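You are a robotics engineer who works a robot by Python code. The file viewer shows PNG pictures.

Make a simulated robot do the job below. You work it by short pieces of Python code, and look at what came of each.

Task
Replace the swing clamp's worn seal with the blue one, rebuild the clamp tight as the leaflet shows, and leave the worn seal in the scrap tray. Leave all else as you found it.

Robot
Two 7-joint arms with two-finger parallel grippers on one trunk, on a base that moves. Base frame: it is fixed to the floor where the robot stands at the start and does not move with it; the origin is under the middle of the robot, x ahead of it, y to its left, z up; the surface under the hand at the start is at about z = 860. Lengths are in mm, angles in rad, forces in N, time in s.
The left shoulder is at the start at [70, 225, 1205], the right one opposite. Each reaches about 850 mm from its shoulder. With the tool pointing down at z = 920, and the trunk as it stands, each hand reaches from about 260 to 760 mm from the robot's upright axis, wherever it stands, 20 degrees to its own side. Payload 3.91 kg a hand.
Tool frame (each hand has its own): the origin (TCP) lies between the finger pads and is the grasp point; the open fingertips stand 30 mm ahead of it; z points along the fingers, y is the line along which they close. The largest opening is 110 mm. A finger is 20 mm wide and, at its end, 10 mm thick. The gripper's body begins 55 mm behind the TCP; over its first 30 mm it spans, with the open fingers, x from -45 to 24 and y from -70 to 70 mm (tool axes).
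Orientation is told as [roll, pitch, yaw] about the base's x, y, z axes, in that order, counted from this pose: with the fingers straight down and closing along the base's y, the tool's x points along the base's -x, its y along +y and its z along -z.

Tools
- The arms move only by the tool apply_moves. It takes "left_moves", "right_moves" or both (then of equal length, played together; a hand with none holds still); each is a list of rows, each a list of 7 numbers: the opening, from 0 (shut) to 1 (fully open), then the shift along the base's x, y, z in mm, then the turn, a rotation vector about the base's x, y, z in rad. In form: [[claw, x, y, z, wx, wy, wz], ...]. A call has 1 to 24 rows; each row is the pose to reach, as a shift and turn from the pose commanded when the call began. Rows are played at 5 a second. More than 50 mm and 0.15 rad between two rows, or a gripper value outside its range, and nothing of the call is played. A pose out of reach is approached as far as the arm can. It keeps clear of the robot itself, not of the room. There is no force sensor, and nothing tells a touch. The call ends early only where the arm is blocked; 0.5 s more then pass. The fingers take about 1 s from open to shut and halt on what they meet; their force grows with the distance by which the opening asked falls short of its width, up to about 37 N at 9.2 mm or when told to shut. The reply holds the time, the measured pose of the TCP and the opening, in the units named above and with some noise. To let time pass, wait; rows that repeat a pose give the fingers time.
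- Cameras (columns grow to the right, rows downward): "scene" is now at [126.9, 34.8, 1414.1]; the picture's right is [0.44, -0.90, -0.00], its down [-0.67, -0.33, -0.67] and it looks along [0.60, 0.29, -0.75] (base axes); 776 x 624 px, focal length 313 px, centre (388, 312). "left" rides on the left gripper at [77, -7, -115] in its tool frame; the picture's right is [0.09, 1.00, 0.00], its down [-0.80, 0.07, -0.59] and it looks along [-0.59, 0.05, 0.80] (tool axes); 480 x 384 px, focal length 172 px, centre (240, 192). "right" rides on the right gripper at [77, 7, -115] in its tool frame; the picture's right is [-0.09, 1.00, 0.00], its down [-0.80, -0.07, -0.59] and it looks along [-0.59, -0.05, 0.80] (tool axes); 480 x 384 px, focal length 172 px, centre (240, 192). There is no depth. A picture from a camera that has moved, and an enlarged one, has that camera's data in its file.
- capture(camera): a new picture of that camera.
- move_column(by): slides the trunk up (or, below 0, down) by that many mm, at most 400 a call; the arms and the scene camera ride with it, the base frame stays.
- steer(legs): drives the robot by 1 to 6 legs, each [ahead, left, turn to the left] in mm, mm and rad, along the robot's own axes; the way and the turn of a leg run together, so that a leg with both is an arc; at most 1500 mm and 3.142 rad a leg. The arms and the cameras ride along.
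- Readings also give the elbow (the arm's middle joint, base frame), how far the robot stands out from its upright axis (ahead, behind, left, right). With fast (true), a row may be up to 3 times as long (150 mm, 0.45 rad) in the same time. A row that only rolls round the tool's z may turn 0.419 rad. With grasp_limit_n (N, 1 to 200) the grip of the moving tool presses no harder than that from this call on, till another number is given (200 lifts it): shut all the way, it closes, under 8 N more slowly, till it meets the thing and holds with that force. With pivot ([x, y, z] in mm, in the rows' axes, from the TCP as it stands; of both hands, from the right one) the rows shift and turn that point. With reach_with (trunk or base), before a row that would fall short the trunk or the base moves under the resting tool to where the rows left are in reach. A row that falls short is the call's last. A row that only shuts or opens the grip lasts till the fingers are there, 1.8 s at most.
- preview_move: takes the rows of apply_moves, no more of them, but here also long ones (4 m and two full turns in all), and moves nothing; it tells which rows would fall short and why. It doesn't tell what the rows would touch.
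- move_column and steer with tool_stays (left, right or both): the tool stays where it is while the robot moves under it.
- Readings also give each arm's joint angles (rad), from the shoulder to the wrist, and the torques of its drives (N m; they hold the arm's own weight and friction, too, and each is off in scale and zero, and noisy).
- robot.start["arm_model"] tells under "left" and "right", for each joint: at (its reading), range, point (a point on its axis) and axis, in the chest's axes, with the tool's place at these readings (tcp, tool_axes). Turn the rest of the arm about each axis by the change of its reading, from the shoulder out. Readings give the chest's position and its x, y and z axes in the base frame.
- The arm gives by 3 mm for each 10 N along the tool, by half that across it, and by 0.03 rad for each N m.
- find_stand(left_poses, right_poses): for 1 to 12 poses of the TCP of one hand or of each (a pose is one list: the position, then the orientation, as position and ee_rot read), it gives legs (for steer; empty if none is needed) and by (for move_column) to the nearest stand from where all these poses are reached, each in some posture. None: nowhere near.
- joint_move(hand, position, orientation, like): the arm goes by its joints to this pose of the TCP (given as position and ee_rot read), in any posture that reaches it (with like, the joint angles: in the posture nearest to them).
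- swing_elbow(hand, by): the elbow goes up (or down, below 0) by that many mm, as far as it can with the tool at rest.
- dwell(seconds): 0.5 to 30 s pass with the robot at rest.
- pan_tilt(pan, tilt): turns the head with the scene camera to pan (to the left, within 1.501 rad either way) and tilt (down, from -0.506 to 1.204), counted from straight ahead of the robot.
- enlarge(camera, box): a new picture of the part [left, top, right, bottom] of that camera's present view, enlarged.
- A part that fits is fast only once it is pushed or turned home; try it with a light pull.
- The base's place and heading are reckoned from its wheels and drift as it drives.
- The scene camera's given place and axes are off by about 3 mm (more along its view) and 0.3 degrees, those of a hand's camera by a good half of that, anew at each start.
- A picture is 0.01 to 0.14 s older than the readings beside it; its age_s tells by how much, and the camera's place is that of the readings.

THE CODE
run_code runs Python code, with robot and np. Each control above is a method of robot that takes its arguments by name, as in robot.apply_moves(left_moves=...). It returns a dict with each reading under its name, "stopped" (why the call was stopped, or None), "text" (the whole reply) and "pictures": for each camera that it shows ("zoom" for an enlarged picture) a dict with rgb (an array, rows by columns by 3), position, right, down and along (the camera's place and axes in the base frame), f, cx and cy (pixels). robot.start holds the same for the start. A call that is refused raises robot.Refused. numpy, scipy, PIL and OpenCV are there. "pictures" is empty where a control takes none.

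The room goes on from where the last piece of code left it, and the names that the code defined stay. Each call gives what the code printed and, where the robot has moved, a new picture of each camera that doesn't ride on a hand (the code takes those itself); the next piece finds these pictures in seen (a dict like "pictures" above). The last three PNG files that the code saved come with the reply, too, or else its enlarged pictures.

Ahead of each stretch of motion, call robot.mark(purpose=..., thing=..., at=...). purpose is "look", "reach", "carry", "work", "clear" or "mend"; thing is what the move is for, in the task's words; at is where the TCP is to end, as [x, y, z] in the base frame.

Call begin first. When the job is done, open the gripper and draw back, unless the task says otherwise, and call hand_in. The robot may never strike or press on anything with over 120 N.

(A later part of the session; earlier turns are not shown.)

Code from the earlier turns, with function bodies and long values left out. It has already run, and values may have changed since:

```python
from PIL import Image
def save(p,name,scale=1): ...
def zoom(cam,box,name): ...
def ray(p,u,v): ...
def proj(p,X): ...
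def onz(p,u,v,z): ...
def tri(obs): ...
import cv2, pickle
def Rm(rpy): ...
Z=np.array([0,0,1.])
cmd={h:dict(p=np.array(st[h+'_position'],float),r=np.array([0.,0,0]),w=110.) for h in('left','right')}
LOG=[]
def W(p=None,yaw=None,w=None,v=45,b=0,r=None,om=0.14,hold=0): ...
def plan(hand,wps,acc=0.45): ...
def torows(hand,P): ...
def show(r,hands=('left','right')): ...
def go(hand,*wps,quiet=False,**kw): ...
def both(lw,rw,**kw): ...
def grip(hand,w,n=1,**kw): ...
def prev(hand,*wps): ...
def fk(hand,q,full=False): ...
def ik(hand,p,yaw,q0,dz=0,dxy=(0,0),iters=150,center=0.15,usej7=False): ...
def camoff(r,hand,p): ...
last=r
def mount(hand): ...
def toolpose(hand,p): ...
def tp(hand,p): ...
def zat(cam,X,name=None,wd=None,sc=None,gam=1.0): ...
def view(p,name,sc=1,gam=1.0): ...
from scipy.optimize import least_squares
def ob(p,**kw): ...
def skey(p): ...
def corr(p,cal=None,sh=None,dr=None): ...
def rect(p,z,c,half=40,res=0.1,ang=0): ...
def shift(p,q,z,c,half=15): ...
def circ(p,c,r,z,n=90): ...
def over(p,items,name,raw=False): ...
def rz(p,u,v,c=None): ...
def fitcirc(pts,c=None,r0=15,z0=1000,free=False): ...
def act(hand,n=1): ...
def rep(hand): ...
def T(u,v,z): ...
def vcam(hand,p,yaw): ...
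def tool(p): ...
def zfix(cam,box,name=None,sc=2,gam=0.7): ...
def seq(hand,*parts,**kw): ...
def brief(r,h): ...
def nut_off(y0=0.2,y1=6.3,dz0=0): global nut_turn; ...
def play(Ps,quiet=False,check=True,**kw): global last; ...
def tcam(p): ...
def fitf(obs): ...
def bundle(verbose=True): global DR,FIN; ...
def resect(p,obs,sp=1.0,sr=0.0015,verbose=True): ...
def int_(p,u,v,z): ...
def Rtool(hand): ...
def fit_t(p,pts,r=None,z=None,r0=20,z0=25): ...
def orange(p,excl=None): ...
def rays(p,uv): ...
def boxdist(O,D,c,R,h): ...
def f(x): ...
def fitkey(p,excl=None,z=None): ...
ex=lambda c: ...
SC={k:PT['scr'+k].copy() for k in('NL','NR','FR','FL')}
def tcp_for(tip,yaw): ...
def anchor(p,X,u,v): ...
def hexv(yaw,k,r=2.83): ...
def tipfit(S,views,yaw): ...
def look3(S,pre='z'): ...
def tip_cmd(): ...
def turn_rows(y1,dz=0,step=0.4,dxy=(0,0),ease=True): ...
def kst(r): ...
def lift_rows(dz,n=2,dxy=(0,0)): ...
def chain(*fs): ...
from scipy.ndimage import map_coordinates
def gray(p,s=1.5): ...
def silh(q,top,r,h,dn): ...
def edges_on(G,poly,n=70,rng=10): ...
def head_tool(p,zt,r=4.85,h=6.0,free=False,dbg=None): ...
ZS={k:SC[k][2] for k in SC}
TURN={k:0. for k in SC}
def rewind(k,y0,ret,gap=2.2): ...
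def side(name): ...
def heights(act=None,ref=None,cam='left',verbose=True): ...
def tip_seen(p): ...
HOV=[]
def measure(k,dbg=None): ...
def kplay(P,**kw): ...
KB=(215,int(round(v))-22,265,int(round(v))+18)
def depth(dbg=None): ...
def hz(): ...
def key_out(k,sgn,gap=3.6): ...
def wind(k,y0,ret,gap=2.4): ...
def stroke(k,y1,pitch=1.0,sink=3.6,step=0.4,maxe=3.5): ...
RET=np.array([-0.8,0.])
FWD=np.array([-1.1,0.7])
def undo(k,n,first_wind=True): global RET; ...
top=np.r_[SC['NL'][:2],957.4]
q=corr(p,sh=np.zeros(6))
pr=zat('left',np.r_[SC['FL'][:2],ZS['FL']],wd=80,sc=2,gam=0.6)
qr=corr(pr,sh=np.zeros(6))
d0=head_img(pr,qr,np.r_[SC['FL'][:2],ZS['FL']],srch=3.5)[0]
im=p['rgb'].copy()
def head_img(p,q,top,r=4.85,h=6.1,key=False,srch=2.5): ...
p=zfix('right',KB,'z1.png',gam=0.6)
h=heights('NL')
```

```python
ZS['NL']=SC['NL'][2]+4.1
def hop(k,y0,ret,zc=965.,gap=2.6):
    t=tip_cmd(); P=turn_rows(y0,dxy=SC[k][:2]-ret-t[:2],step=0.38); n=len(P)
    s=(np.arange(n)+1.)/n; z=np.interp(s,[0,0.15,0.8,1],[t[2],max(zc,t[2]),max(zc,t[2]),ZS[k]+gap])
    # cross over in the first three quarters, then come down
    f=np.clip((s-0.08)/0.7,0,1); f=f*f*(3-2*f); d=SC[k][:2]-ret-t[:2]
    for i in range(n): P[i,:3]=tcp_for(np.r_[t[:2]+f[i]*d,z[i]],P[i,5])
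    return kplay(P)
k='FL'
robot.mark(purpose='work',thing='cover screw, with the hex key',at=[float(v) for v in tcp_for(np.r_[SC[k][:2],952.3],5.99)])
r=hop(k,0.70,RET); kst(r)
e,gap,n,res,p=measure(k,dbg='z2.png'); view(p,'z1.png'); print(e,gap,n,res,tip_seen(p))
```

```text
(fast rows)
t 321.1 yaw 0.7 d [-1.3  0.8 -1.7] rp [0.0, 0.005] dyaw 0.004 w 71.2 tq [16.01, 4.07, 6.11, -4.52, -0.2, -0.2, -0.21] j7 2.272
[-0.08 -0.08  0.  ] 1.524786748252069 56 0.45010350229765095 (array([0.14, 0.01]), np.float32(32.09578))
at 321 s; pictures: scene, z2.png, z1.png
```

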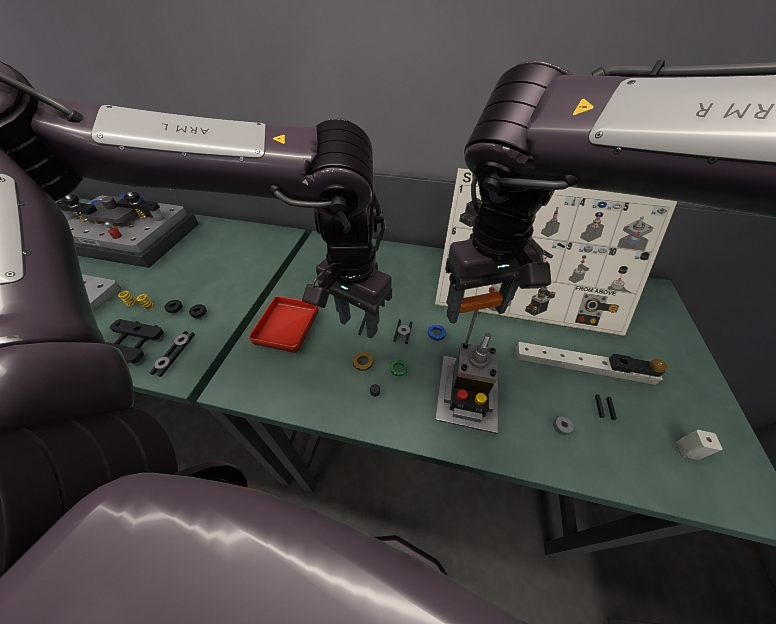

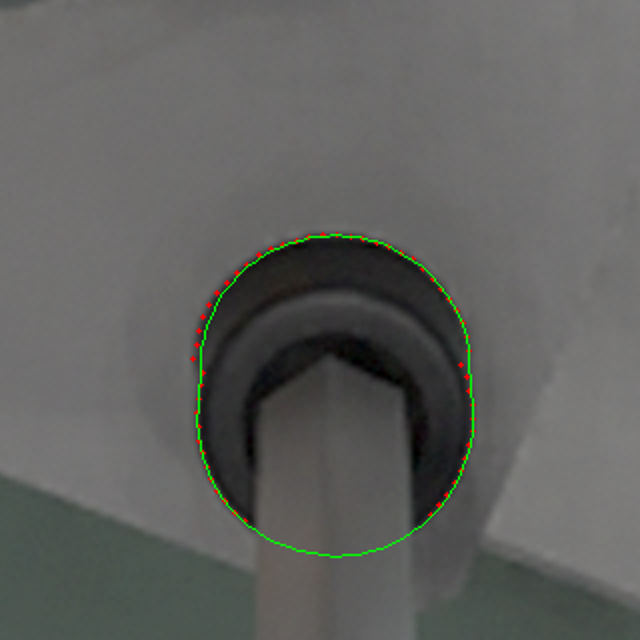

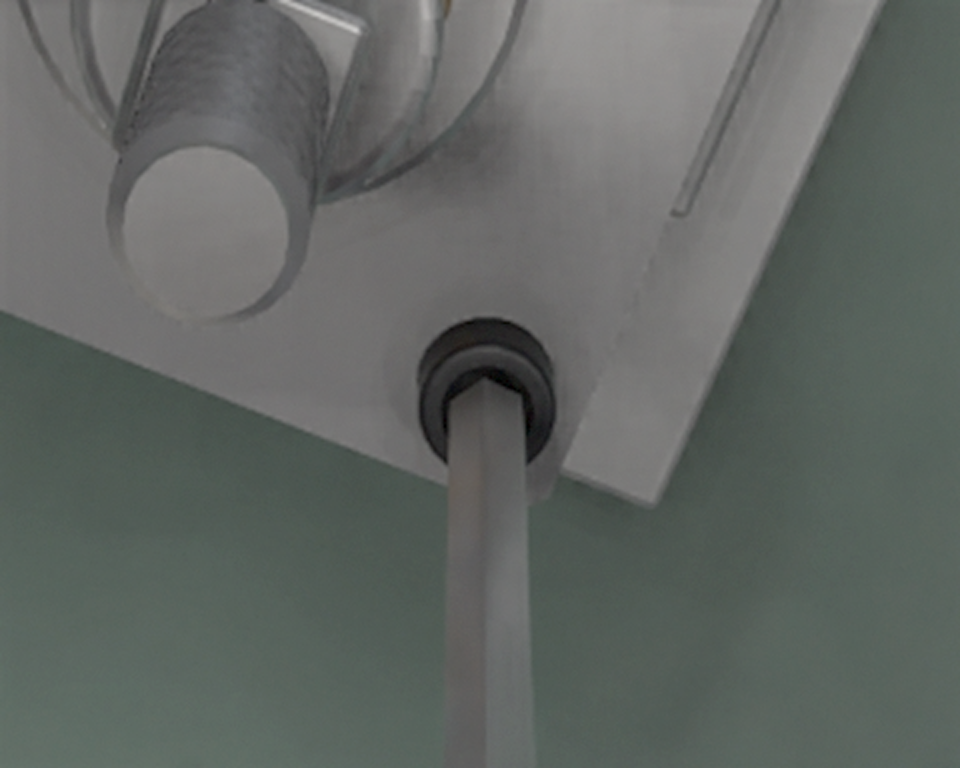

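```python
def heights(act=None,ref=None,cam='left',verbose=True):
    out={}
    for k in SC:
        top=np.r_[SC[k][:2],ZS[k]]; p=zat(cam,top,wd=80 if cam=='left' else 65,sc=2 if cam=='left' else 1.5,gam=0.6); q=corr(p,sh=np.zeros(6))
        out[k]=head_img(p,q,top,key=(k==act),srch=3.5)
    ref=ref or [k for k in SC if k!=act and ZS[k]<955.6] or [k for k in SC if k!=act]; d0=np.mean([out[k][0] for k in ref],0); res={}
    for k,(d,up,e,n) in out.items():
        dz=(d-d0)@up/(up@up); lat=np.cross(d-d0,up)/(up@up); res[k]=ZS[k]+dz
        if verbose: print(f'   {k}: up {res[k]-SC[k][2]:.2f} (lat {lat:.2f} fit {e:.1f}/{n})',end='')
    if verbose: print()
    return res
undo('FL',5,first_wind=False); print(ZS,TURN)
p2=zat('left',np.r_[SC['FL'][:2],957],'z1.png',wd=60,sc=2,gam=0.6)
```

```text
FL hover: correction [-0.08 -0.08] gap 1.5 fit 56 0.44 actual-cmd [-1.48 -0.53]
t 325.3 yaw 5.99 d [-2.2  1.2 -0.3] rp [-0.002, -0.01] dyaw 0.002 w 71.2 tq [13.29, 4.67, 2.8, -5.08, -0.09, 0.11, -0.19] j7 -2.63
   depth 2.2 side -0.01
   NL: up 4.24 (lat -0.54 fit 0.4/93)   NR: up 3.67 (lat 0.40 fit 0.5/92)   FR: up 0.00 (lat 0.00 fit 0.5/96)   FL: up 0.51 (lat 0.12 fit 0.5/97)
   tip shift [0.9  0.22] 28.3
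Traceback (most recent call last):
  File "code103", line 13, in <module>
    undo('FL',5,first_wind=False); print(ZS,TURN)
    ~~~~^^^^^^^^^^^^^^^^^^^^^^^^^
  File "code98", line 18, in undo
    off,rise,d,dy=stroke(k,5.99); RET=0.5*RET+0.5*off; TURN[k]+=5.236
                  ~~~~~~^^^^^^^^
  File "code98", line 3, in stroke
    e,gap,n,res,p=measure(k); t0=tip_cmd(); off=(SC[k]-e-t0)[:2]
                  ~~~~~~~^^^
  File "code85", line 23, in measure
    if np.abs(ts).max()>0.6 and q_>=12: view(p,'z1.png'); raise RuntimeError('key moved')
                                                          ^^^^^^^^^^^^^^^^^^^^^^^^^^^^^^^
RuntimeError: key moved
at 330 s; pictures: scene, z1.png
```

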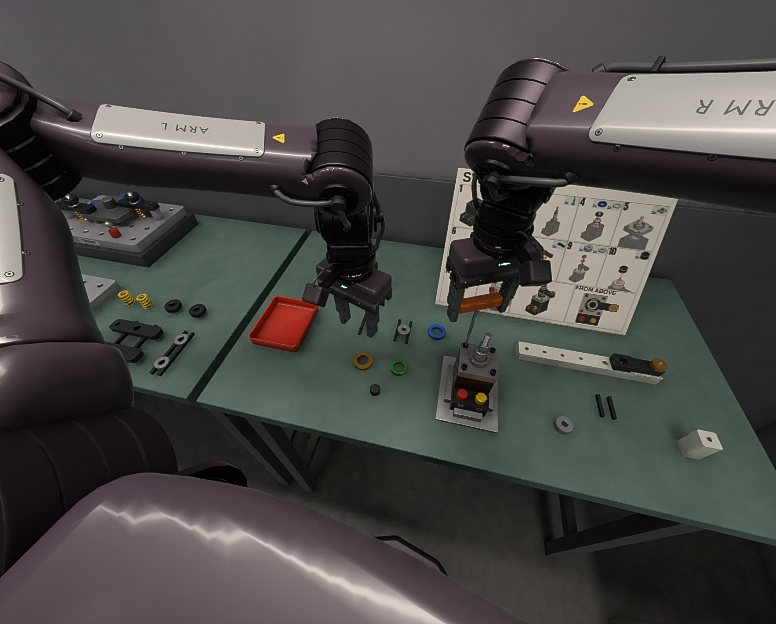

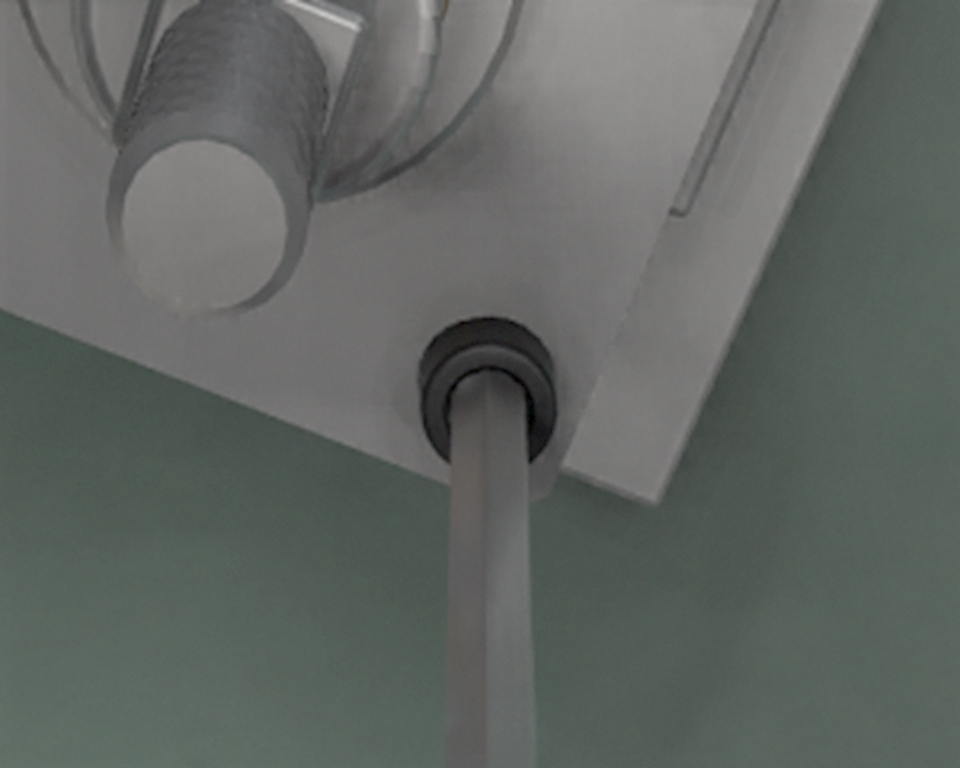

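```python
p=zfix('right',(150,90,330,234),'z1.png')
for z in (4.3,6,8,10): print(z,fitkey(p,ex,z=z))
kst(last); print(tip_cmd(),ZS)
for c,r in LOG[-8:]: print(r['t'],c['right']['p'].round(1),round(c['right']['r'][2],2),(np.array(r['right_position'])-c['right']['p']).round(1),r['right_ee_rot'],r['right_gripper_width'],r['right_joint torques'])
p2=zat('left',np.r_[SC['FL'][:2],957],'z2.png',wd=60,sc=2,gam=0.6)
h=heights('FL')
```

```text
4.3 (array([-1.5 ,  0.65,  8.41, -0.  , -0.  , -0.  ]), np.float64(0.12796583176103604))
6 (array([-1.5 ,  0.65,  8.41, -0.  , -0.  , -0.  ]), np.float64(0.10637193586910108))
8 (array([-1.56,  0.59,  8.5 , -0.  , -0.  , -0.  ]), np.float64(0.07950327690781112))
10 (array([-2.24, -0.39,  9.57, -0.  ,  0.  , -0.  ]), np.float64(0.08183496200960182))
t 329.7 yaw 0.7 d [-0.8  0.8  0. ] rp [-0.003, 0.006] dyaw 0.002 w 71.2 tq [15.89, 3.14, 5.68, -4.16, -0.02, -0.39, -0.21] j7 2.271
[583.58  46.57 958.27] {'NL': np.float64(959.2846045188196), 'NR': np.float64(958.8366263755257), 'FR': np.float64(955.1580553083646), 'FL': np.float64(955.8749928876612)}
309.2 [ 535.2   34.9 1075.1] 5.94 [-2.1  1.2  0.6] [-0.003, 0.0, -0.341] 71.2 [12.33, 4.82, 2.7, -6.53, -0.09, -0.01, -0.28]
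312.6 [ 535.7   34.3 1073.9] 0.7 [-1.  -0.  -0.3] [0.001, 0.005, 0.705] 71.2 [14.4, 3.54, 6.29, -4.67, -0.18, -0.09, -0.27]
316.8 [ 535.2   34.9 1068.7] 5.99 [-0.4  1.   0.6] [0.002, -0.003, -0.288] 71.2 [11.92, 4.1, 2.44, -5.13, -0.07, 0.0, -0.24]
317.8 [ 535.2   34.9 1076.4] 5.94 [-2.6  0.5 -0.6] [0.001, -0.002, -0.342] 71.2 [12.75, 4.62, 2.91, -6.4, -0.17, -0.03, -0.23]
321.1 [ 582.3   45.7 1070.9] 0.7 [-1.3  0.8 -1.7] [0.0, 0.005, 0.704] 71.2 [16.01, 4.07, 6.11, -4.52, -0.2, -0.2, -0.21]
325.3 [ 581.7   45.9 1065.5] 5.99 [-2.2  1.2 -0.3] [-0.002, -0.01, -0.291] 71.2 [13.29, 4.67, 2.8, -5.08, -0.09, 0.11, -0.19]
326.3 [ 581.7   46.  1072.6] 5.94 [-0.7  1.6 -0.9] [-0.004, 0.002, -0.343] 71.2 [14.75, 5.53, 2.59, -6.47, 0.0, -0.11, -0.25]
329.7 [ 582.3   45.6 1071.4] 0.7 [-0.8  0.8  0. ] [-0.003, 0.006, 0.702] 71.2 [15.89, 3.14, 5.68, -4.16, -0.02, -0.39, -0.21]
   NL: up 4.27 (lat -0.52 fit 0.4/93)   NR: up 3.67 (lat 0.42 fit 0.5/92)   FR: up 0.00 (lat 0.00 fit 0.5/97)   FL: up 0.40 (lat 0.12 fit 0.6/97)
at 330 s; pictures: z1.png, z2.png
```

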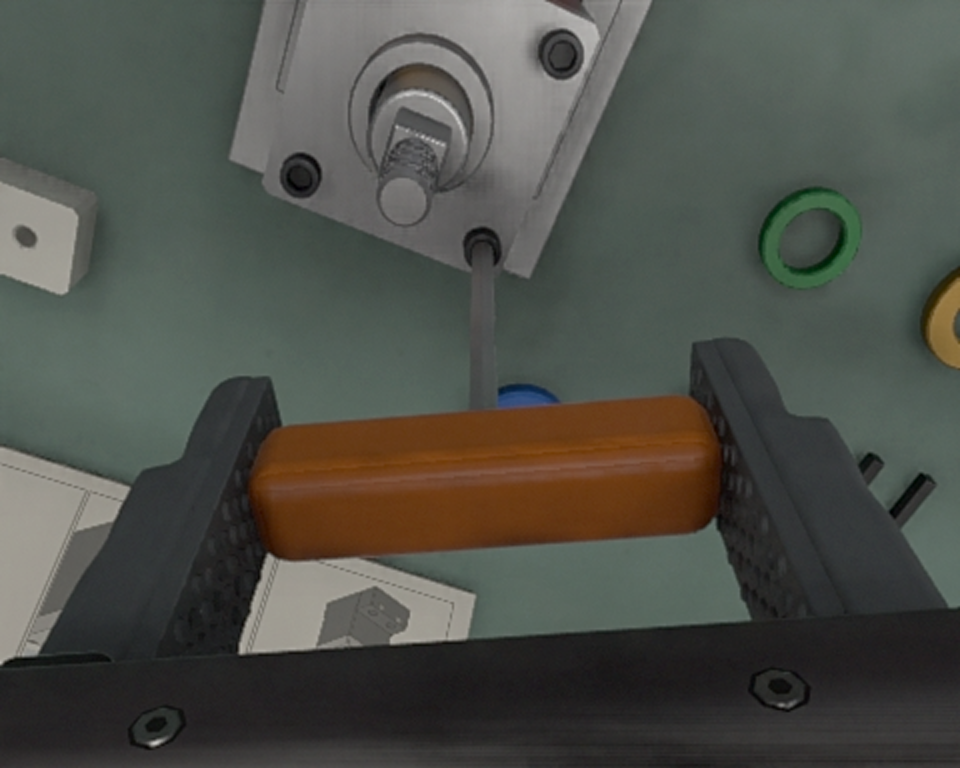

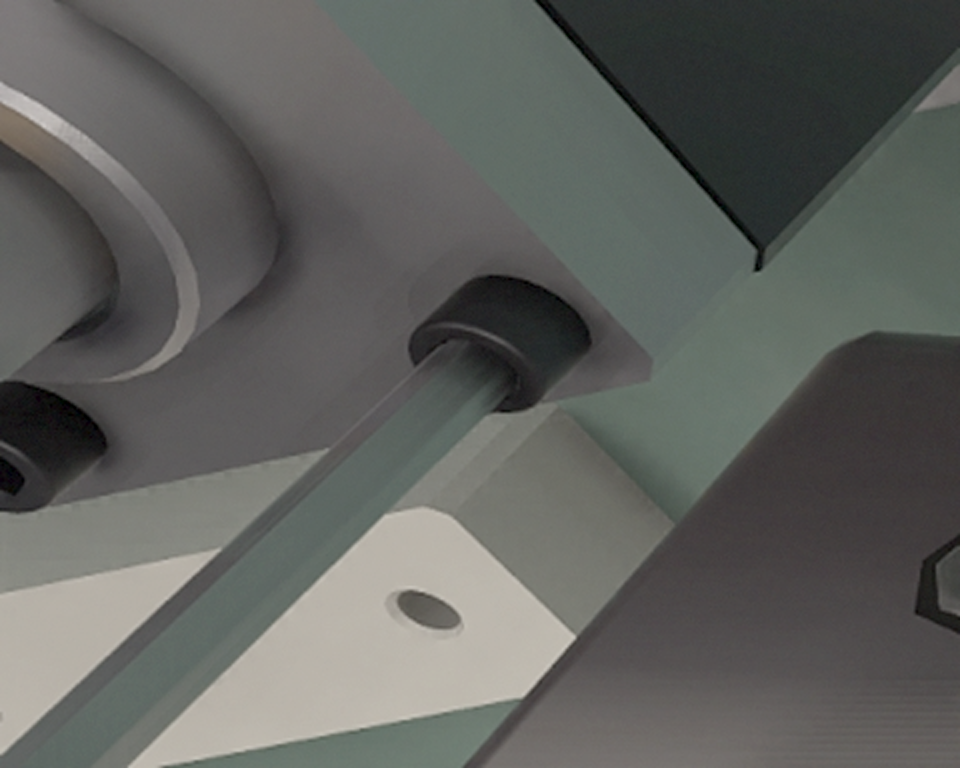

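```python
ZS['FL']=SC['FL'][2]+0.45
KT=np.array([-1.6,-0.13,117.2]); p=zfix('right',KB,gam=0.6); print(head_tool(p,1071.4-ZS['FL']))
def stroke_in(k,y1,pitch=1.0,sink=3.6,step=0.4):
    y0=cmd['right']['r'][2]; rise=pitch*(y1-y0)/2/np.pi
    P=lift_rows(ZS[k]-sink-tip_cmd()[2],2)
    c0=dict(cmd['right']); s=P[-1]; cmd['right']=dict(p=s[:3].copy(),r=s[3:6].copy(),w=0.)
    Q=turn_rows(y1,dz=rise,step=step); sh=SC[k][:2]-FWD-tip_cmd()[:2]; Q[:,:2]+=np.outer(np.clip((np.abs(Q[:,5]-y0)-0.3)/1.5,0,1),sh); cmd['right']=c0
    r=kplay(np.vstack([P,Q])); dy=kst(r)
    d,dyy,p=depth(); print('   depth',round(d,1),'side',round(dyy,2)); return rise,d,dy
rise,d,dy=stroke_in('FL',5.99); ZS['FL']+=rise; TURN['FL']+=5.236
h=heights('FL'); print(hz())
```

```text
(array([-1.89, -0.04,  4.85,  6.  ]), 57, np.float64(0.538971134737956))
t 333.4 yaw 5.99 d [-0.9  0.3  0.2] rp [-0.001, -0.002] dyaw 0.006 w 71.2 tq [13.71, 4.62, 2.3, -5.78, -0.17, 0.03, -0.26] j7 -2.628
   depth 3.3 side 0.1
   NL: up 4.25 (lat -0.54 fit 0.5/93)   NR: up 3.65 (lat 0.41 fit 0.5/92)   FR: up 0.00 (lat 0.00 fit 0.5/96)   FL: up 1.38 (lat 0.09 fit 0.5/70)
(array([-1.84, -1.52,  9.  ]), np.float64(0.071))
at 333 s; pictures: scene, 755_zoom.png, 757_zoom.png, 758_zoom.png
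```

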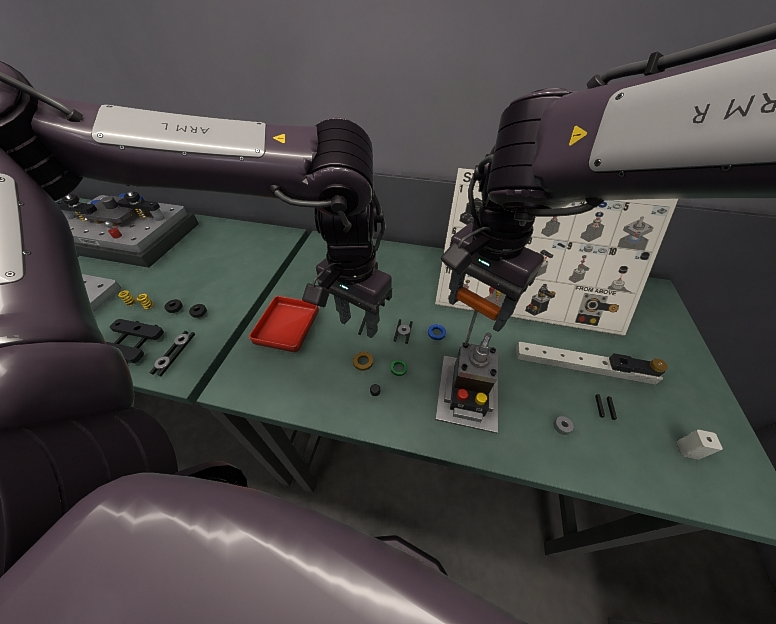

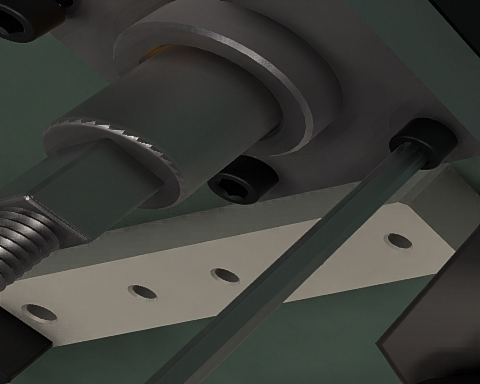

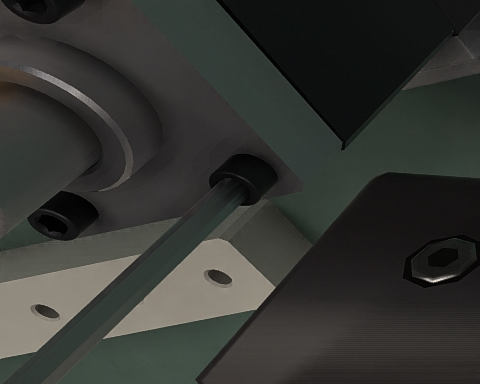

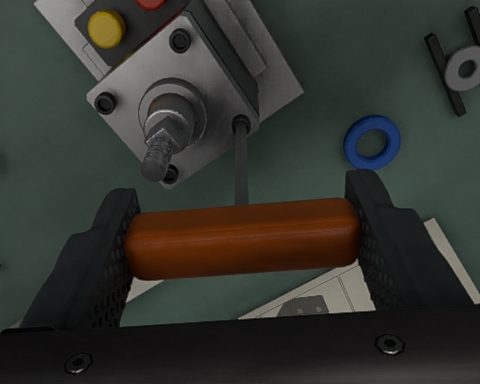

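```python
ZS['FL']=SC['FL'][2]+1.36
def hzz():
    p=zfix('right',(150,90,330,234)); x,e=fitkey(p,ex,z=KT[2]-108.8)
    # slide along the line of sight to the known x of the handle
    return round(x[2]+(x[0]+1.5)*(x[2]+115)/78.5,2)
print(hzz())
print(key_out('FL',1,gap=6.5)); p=zfix('right',KB,gam=0.6); print(tip_seen(p),hzz())
r=wind('FL',0.70,RET,gap=5.5); kst(r)
p=zfix('right',KB,'z1.png',gam=0.6); print(tip_seen(p),hzz())
```

```text
8.48
-1.8885111937772763
(array([-0.15,  0.13]), np.float32(35.0)) 8.44
t 337.7 yaw 0.7 d [ 1.6 -0.9 -1.9] rp [0.0, 0.003] dyaw 0.001 w 71.2 tq [15.57, 3.16, 6.01, -5.22, -0.22, -0.22, -0.21] j7 2.279
(array([-0.08,  0.14]), np.float32(32.867146)) 8.46
at 338 s; pictures: scene, z1.png
```

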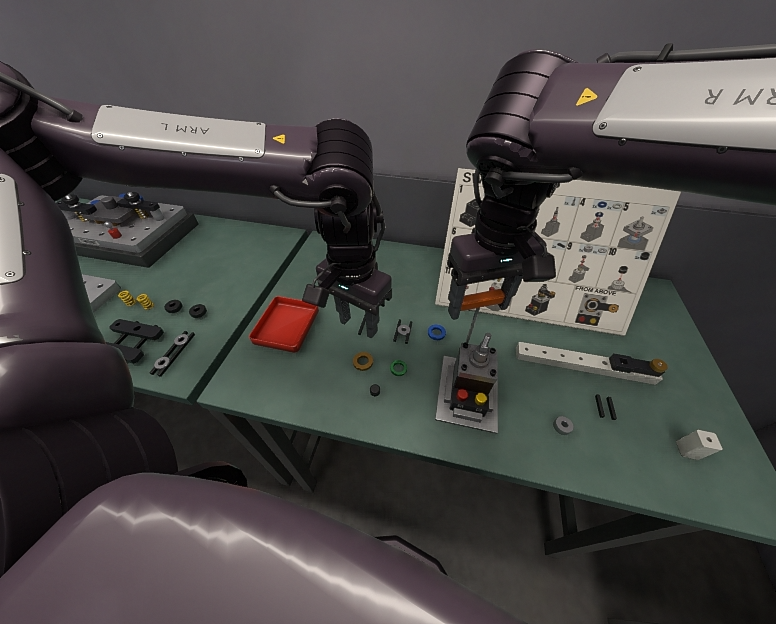

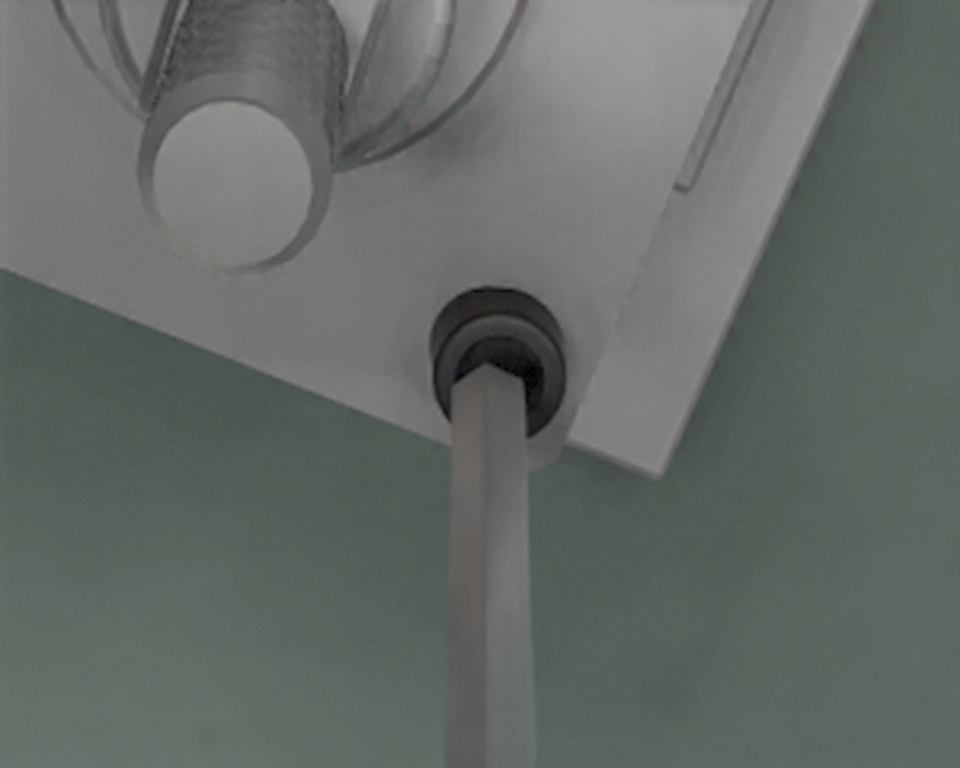

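```python
KT=np.array([-1.7,0.0,117.25]); KREF=np.array([-1.8,0.0])
def key_out(k,sgn,gap=6.5):
    y=cmd['right']['r'][2]
    P=chain(lambda:turn_rows(y-sgn*0.05),lambda:lift_rows(ZS[k]+gap-tip_cmd()[2],2))
    r=kplay(P); P_,R=act('right'); dz=(P_[2]+r['right_position'][2])/2-cmd['right']['p'][2]
    if dz<-3.0: kst(r); raise RuntimeError('key may be stuck')
    h=hzz()
    if abs(h-(KT[2]-108.8))>0.6: print('handle',h); raise RuntimeError('key slid at the lift')
    return dz
def undo(k,n,first_wind=True):
    global RET
    for i in range(n):
        if i>0 or first_wind: key_out(k,1); wind(k,0.70,RET,gap=5.5)
        off,rise,d,dy=stroke(k,5.99); RET=0.5*RET+0.5*off; TURN[k]+=5.236
        z0=ZS[k]; ZS[k]+=rise; h=heights(k); ZS[k]=0.5*h[k]+0.5*ZS[k] if abs(h[k]-ZS[k])<0.5 else h[k]
        if d<2.0 or h[k]-z0<0.3: print('look'); break
undo('FL',3,first_wind=False); print(ZS,TURN,hzz())
p2=zat('left',np.r_[SC['FL'][:2],957],'z1.png',wd=60,sc=2,gam=0.6)
```

```text
FL hover: correction [-0.48  0.59] gap 4.7 fit 55 0.51 actual-cmd [-1.03 -1.32]
t 341.8 yaw 5.99 d [ 1.2  1.8 -0. ] rp [-0.003, 0.002] dyaw 0.007 w 71.2 tq [13.56, 4.28, 2.46, -5.32, 0.08, 0.13, -0.25] j7 -2.63
   depth 2.9 side -0.03
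   NL: up 4.26 (lat -0.54 fit 0.4/93)   NR: up 3.66 (lat 0.40 fit 0.5/92)   FR: up 0.00 (lat 0.00 fit 0.5/94)   FL: up 2.22 (lat 0.09 fit 0.5/70)
FL hover: correction [-0.14 -0.91] gap 4.6 fit 51 0.49 actual-cmd [-1.13 -0.03]
t 350.2 yaw 5.99 d [-1.5  2.2 -0.7] rp [0.002, -0.005] dyaw 0.005 w 71.2 tq [13.17, 4.33, 2.73, -5.14, 0.12, 0.17, -0.28] j7 -2.625
   depth 2.6 side -0.03
   NL: up 4.22 (lat -0.39 fit 0.5/93)   NR: up 3.78 (lat 0.46 fit 0.4/92)   FR: up 0.00 (lat 0.00 fit 0.5/94)   FL: up 2.92 (lat 0.19 fit 0.6/70)
FL hover: correction [ 0.14 -0.2 ] gap 4.8 fit 53 0.86 actual-cmd [-1.35 -0.29]
t 358.7 yaw 5.99 d [-0.   1.2 -0.9] rp [-0.001, -0.002] dyaw 0.004 w 71.2 tq [13.81, 4.23, 2.38, -5.25, 0.08, 0.08, -0.25] j7 -2.628
   depth 2.4 side -0.04
   NL: up 4.21 (lat -0.42 fit 0.5/93)   NR: up 3.79 (lat 0.43 fit 0.5/92)   FR: up 0.00 (lat 0.00 fit 0.5/93)   FL: up 3.75 (lat 0.22 fit 0.5/70)
{'NL': np.float64(959.2846045188196), 'NR': np.float64(958.8366263755257), 'FR': np.float64(955.1580553083646), 'FL': np.float64(958.9851280738974)} {'NL': np.float64(26.154), 'NR': 30.770000000000003, 'FR': 0.0, 'FL': 26.18} 8.62
at 359 s; pictures: scene, z1.png
```

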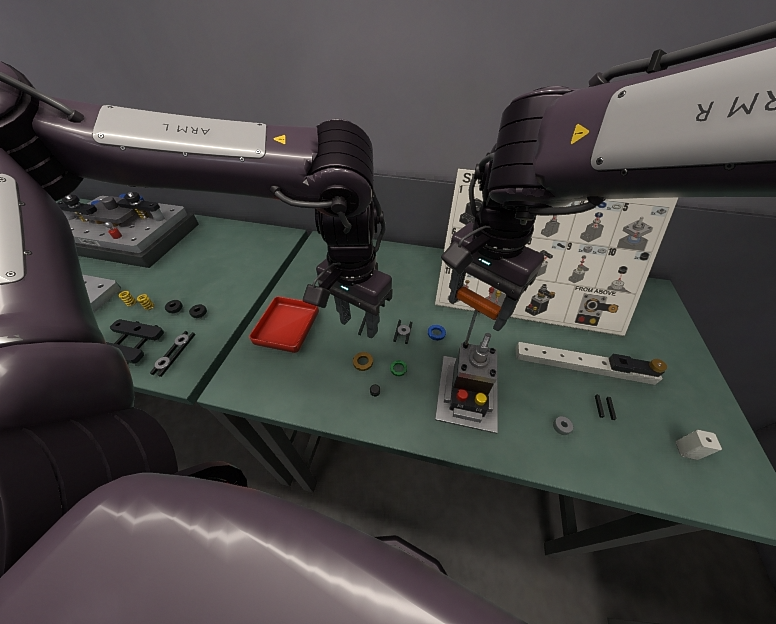

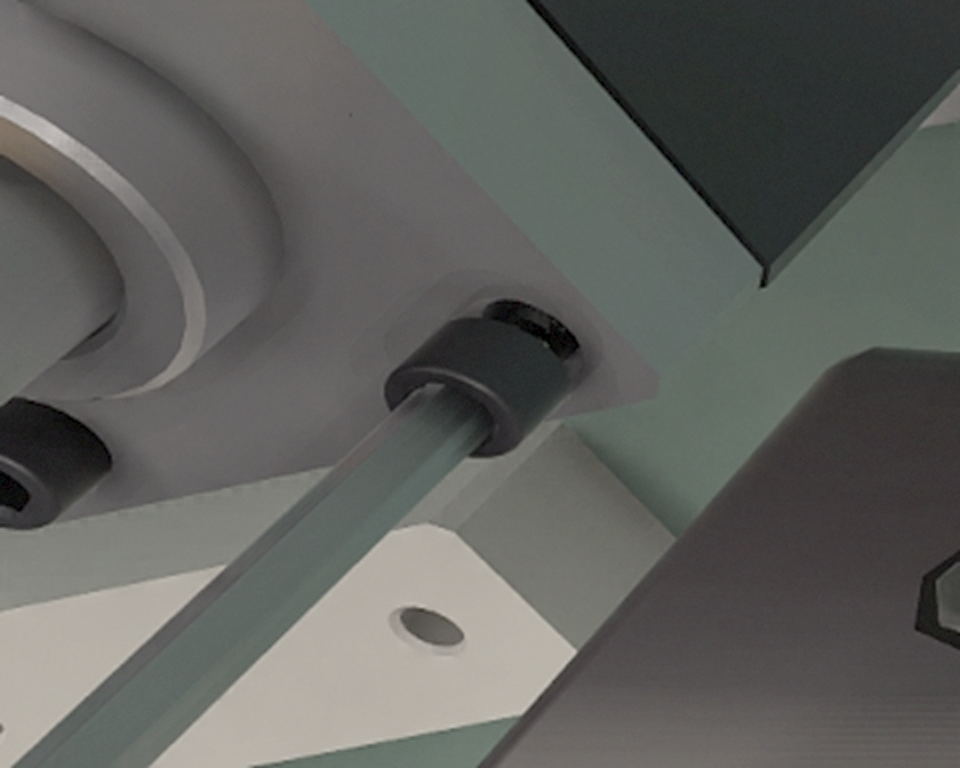

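```python
p1=zat('left',np.r_[SC['FL'][:2],957],'z1.png',wd=50,sc=2,gam=0.6)
key_out('FL',1); h=heights('FL')
p2=zat('left',np.r_[SC['FL'][:2],957],'z2.png',wd=50,sc=2,gam=0.6)
p3=zfix('right',(200,105,280,169),'z3.png',gam=0.6)
```

```text
NL: up 4.21 (lat -0.38 fit 0.5/93)   NR: up 3.77 (lat 0.47 fit 0.5/92)   FR: up 0.00 (lat 0.00 fit 0.5/93)   FL: up 3.77 (lat 0.20 fit 0.5/68)
at 360 s; pictures: scene, z1.png, z2.png, z3.png
```

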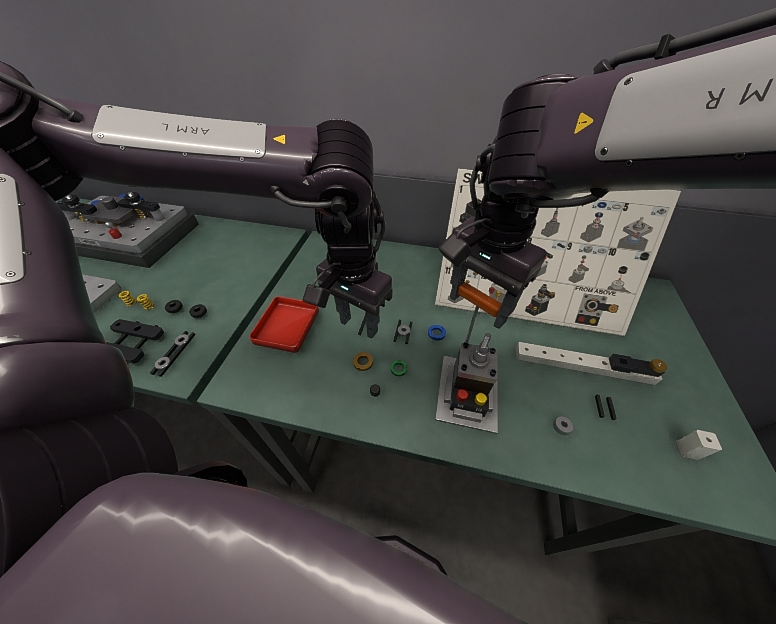

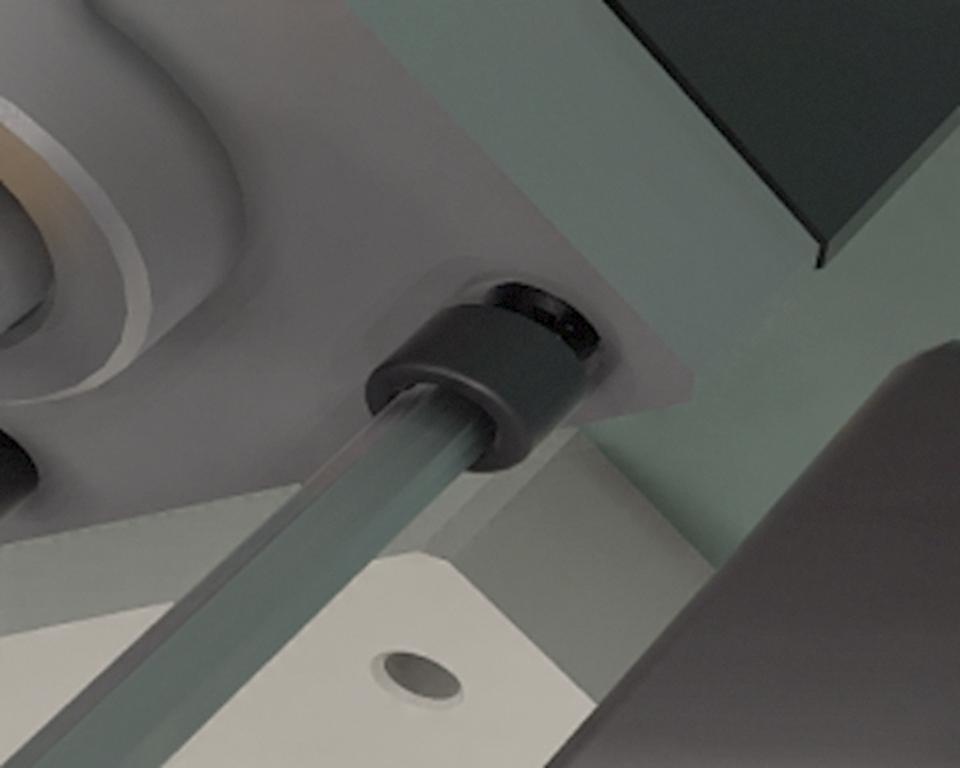

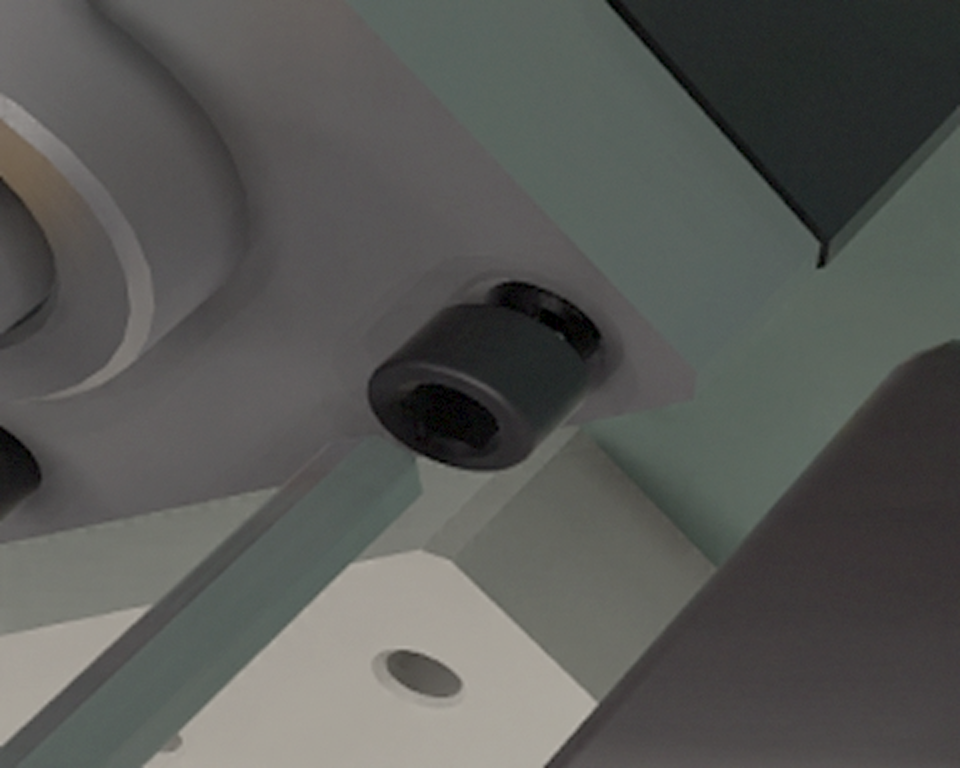

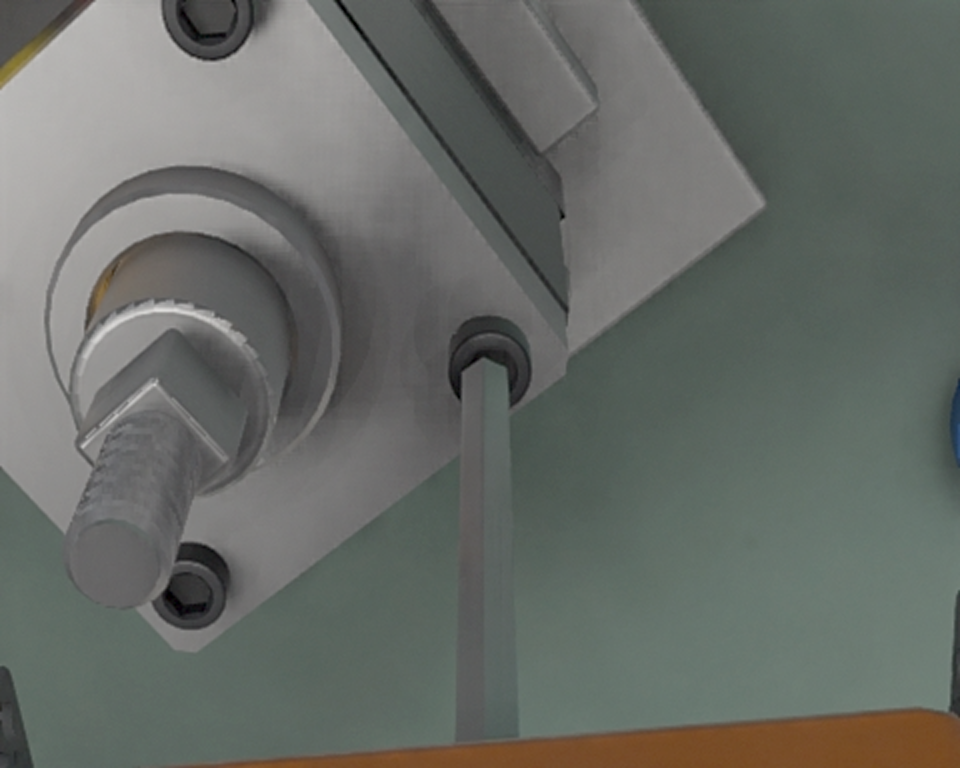

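```python
wind('FL',0.70+2*np.pi/3,RET,gap=5.5)
off,rise,d,dy=stroke('FL',5.99,pitch=0.6); TURN['FL']+=np.pi; ZS['FL']+=rise
h=heights('FL')
key_out('FL',1); h=heights('FL')
p2=zat('left',np.r_[SC['FL'][:2],957],'z2.png',wd=50,sc=2,gam=0.6)
```

```text
tip shift [1.35 0.9 ] 15.8
Traceback (most recent call last):
  File "code109", line 3, in <module>
    off,rise,d,dy=stroke('FL',5.99,pitch=0.6); TURN['FL']+=np.pi; ZS['FL']+=rise
                  ~~~~~~^^^^^^^^^^^^^^^^^^^^^
  File "code98", line 3, in stroke
    e,gap,n,res,p=measure(k); t0=tip_cmd(); off=(SC[k]-e-t0)[:2]
                  ~~~~~~~^^^
  File "code85", line 23, in measure
    if np.abs(ts).max()>0.6 and q_>=12: view(p,'z1.png'); raise RuntimeError('key moved')
                                                          ^^^^^^^^^^^^^^^^^^^^^^^^^^^^^^^
RuntimeError: key moved
at 362 s; pictures: scene, z1.png
```

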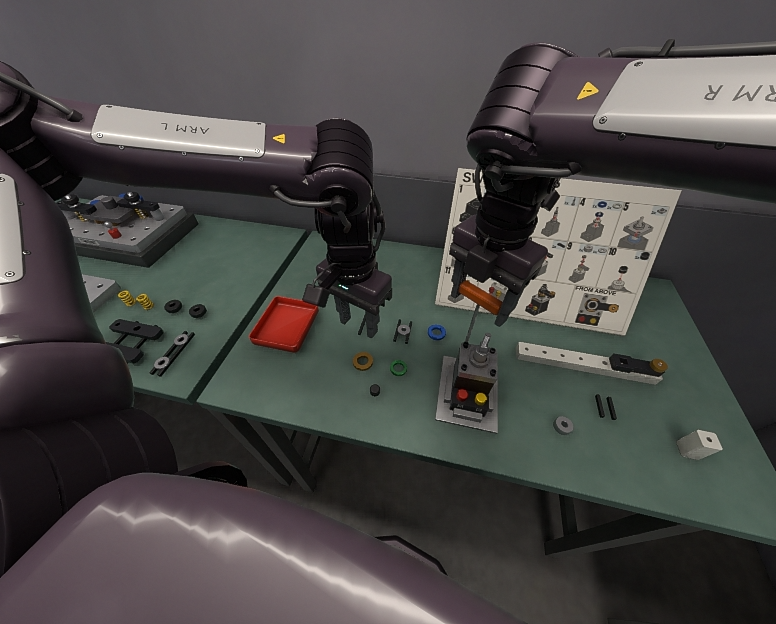

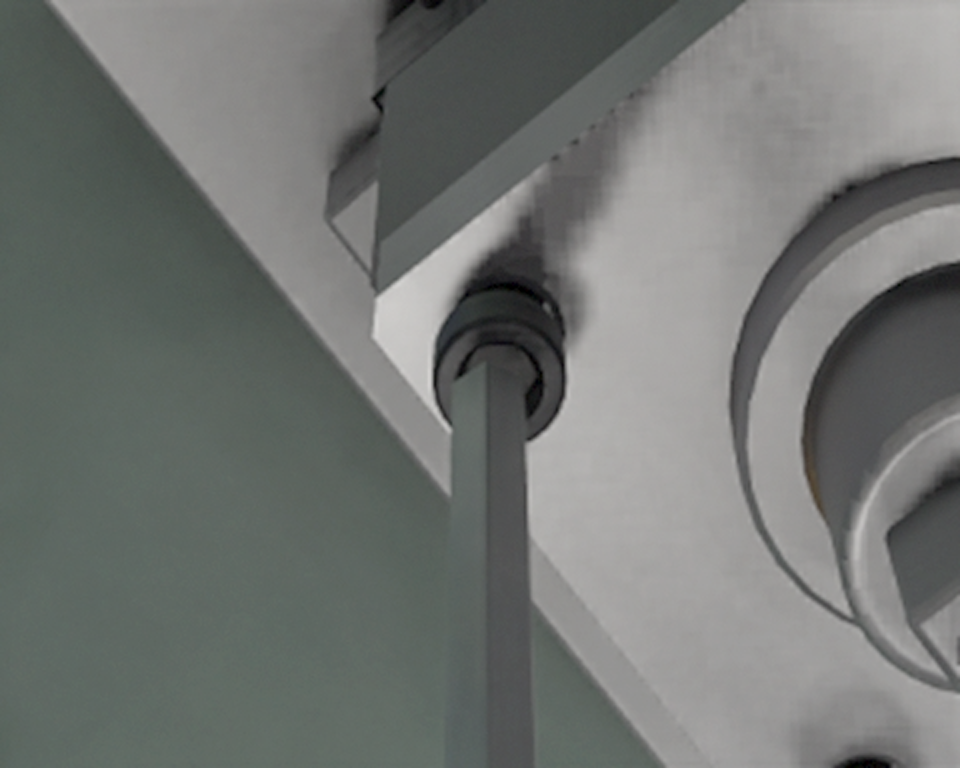

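```python
def measure(k,dbg=None):
    p=zfix('right',KB,gam=0.6); P,R=toolpose('right',p); HOV.append(p)
    za=(P[2]+last['right_position'][2]+cmd['right']['p'][2])/3
    zt=za-ZS[k]; x,n,res=head_tool(p,zt,dbg=dbg); ts,q_=tip_seen(p); h=hzz()
    if np.abs(ts).max()>0.45 or q_<12: print('   tip shift',ts,round(q_,1),'handle',h)
    e=Rtool('right')@np.r_[x[:2]-KREF,0]
    if abs(h-(KT[2]-108.8))>0.7 or (np.abs(ts).max()>0.6 and q_>=25): view(p,'z1.png'); print(h,ts,q_); raise RuntimeError('key moved')
    return e,zt-KT[2],n,res,p
print(measure('FL',dbg='z1.png')[:4],hzz())
```

```text
tip shift [1.42 0.9 ] 15.7 handle 8.26
(array([-0.21, -0.89,  0.  ]), np.float64(5.299328421201835), 54, np.float64(1.7885513927500511)) 8.25
at 362 s; pictures: z1.png
```

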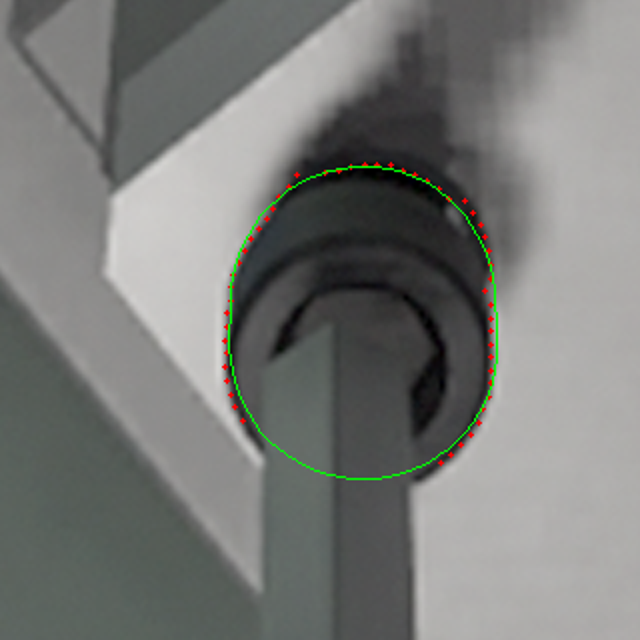

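```python
def stroke(k,y1,pitch=1.0,sink=3.6,step=0.4,maxe=3.5,man=None):
    if man is None:
        e,gap,n,res,p=measure(k)
        if n<25 or res>1.2 or np.linalg.norm(e)>maxe: view(p,'z1.png'); print(e,gap,n,res); raise RuntimeError('check fit')
    else: e,gap=np.r_[man[:2],0],man[2]; n=res=0
    t0=tip_cmd(); off=(SC[k]-e-t0)[:2]
    print(k,'hover: correction',e[:2],'gap',round(gap,1),'fit',n,round(res,2),'actual-cmd',off)
    y0=cmd['right']['r'][2]; rise=pitch*(y1-y0)/2/np.pi
    P=chain(lambda:lift_rows(-max(gap-1.2,0),1,e[:2]),lambda:lift_rows(-0.6,1),lambda:lift_rows(ZS[k]-sink-tip_cmd()[2],2))
    c0=dict(cmd['right']); s=P[-1]; cmd['right']=dict(p=s[:3].copy(),r=s[3:6].copy(),w=0.)
    Q=turn_rows(y1,dz=rise,step=step); sh=SC[k][:2]-FWD-tip_cmd()[:2]; Q[:,:2]+=np.outer(np.clip((np.abs(Q[:,5]-y0)-0.3)/1.5,0,1),sh); cmd['right']=c0
    r=kplay(np.vstack([P,Q])); dy=kst(r)
    d,dyy,p=depth(); print('   depth',round(d,1),'side',round(dyy,2))
    return off,rise,d,dy
off,rise,d,dy=stroke('FL',5.99,pitch=0.6,man=(-0.7,-0.7,5.0)); TURN['FL']+=np.pi; ZS['FL']+=rise
h=heights('FL')
key_out('FL',1); h=heights('FL')
p2=zat('left',np.r_[SC['FL'][:2],957],'z2.png',wd=50,sc=2,gam=0.6)
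```

```text
FL hover: correction [-0.7 -0.7] gap 5.0 fit 0 0 actual-cmd [-0.57  0.31]
t 364.9 yaw 5.99 d [0.4 0.6 0.5] rp [0.003, 0.0] dyaw 0.006 w 71.2 tq [13.87, 5.49, 2.3, -5.31, -0.19, 0.02, -0.29] j7 -2.63
   depth 2.3 side -0.01
   NL: up 4.22 (lat -0.40 fit 0.5/93)   NR: up 3.80 (lat 0.44 fit 0.5/92)   FR: up 0.00 (lat 0.00 fit 0.5/93)   FL: up 3.81 (lat -0.21 fit 0.5/68)
   NL: up 4.21 (lat -0.38 fit 0.5/93)   NR: up 3.78 (lat 0.46 fit 0.5/92)   FR: up 0.00 (lat 0.00 fit 0.5/93)   FL: up 3.97 (lat -0.17 fit 0.5/68)
at 366 s; pictures: scene, z2.png
```

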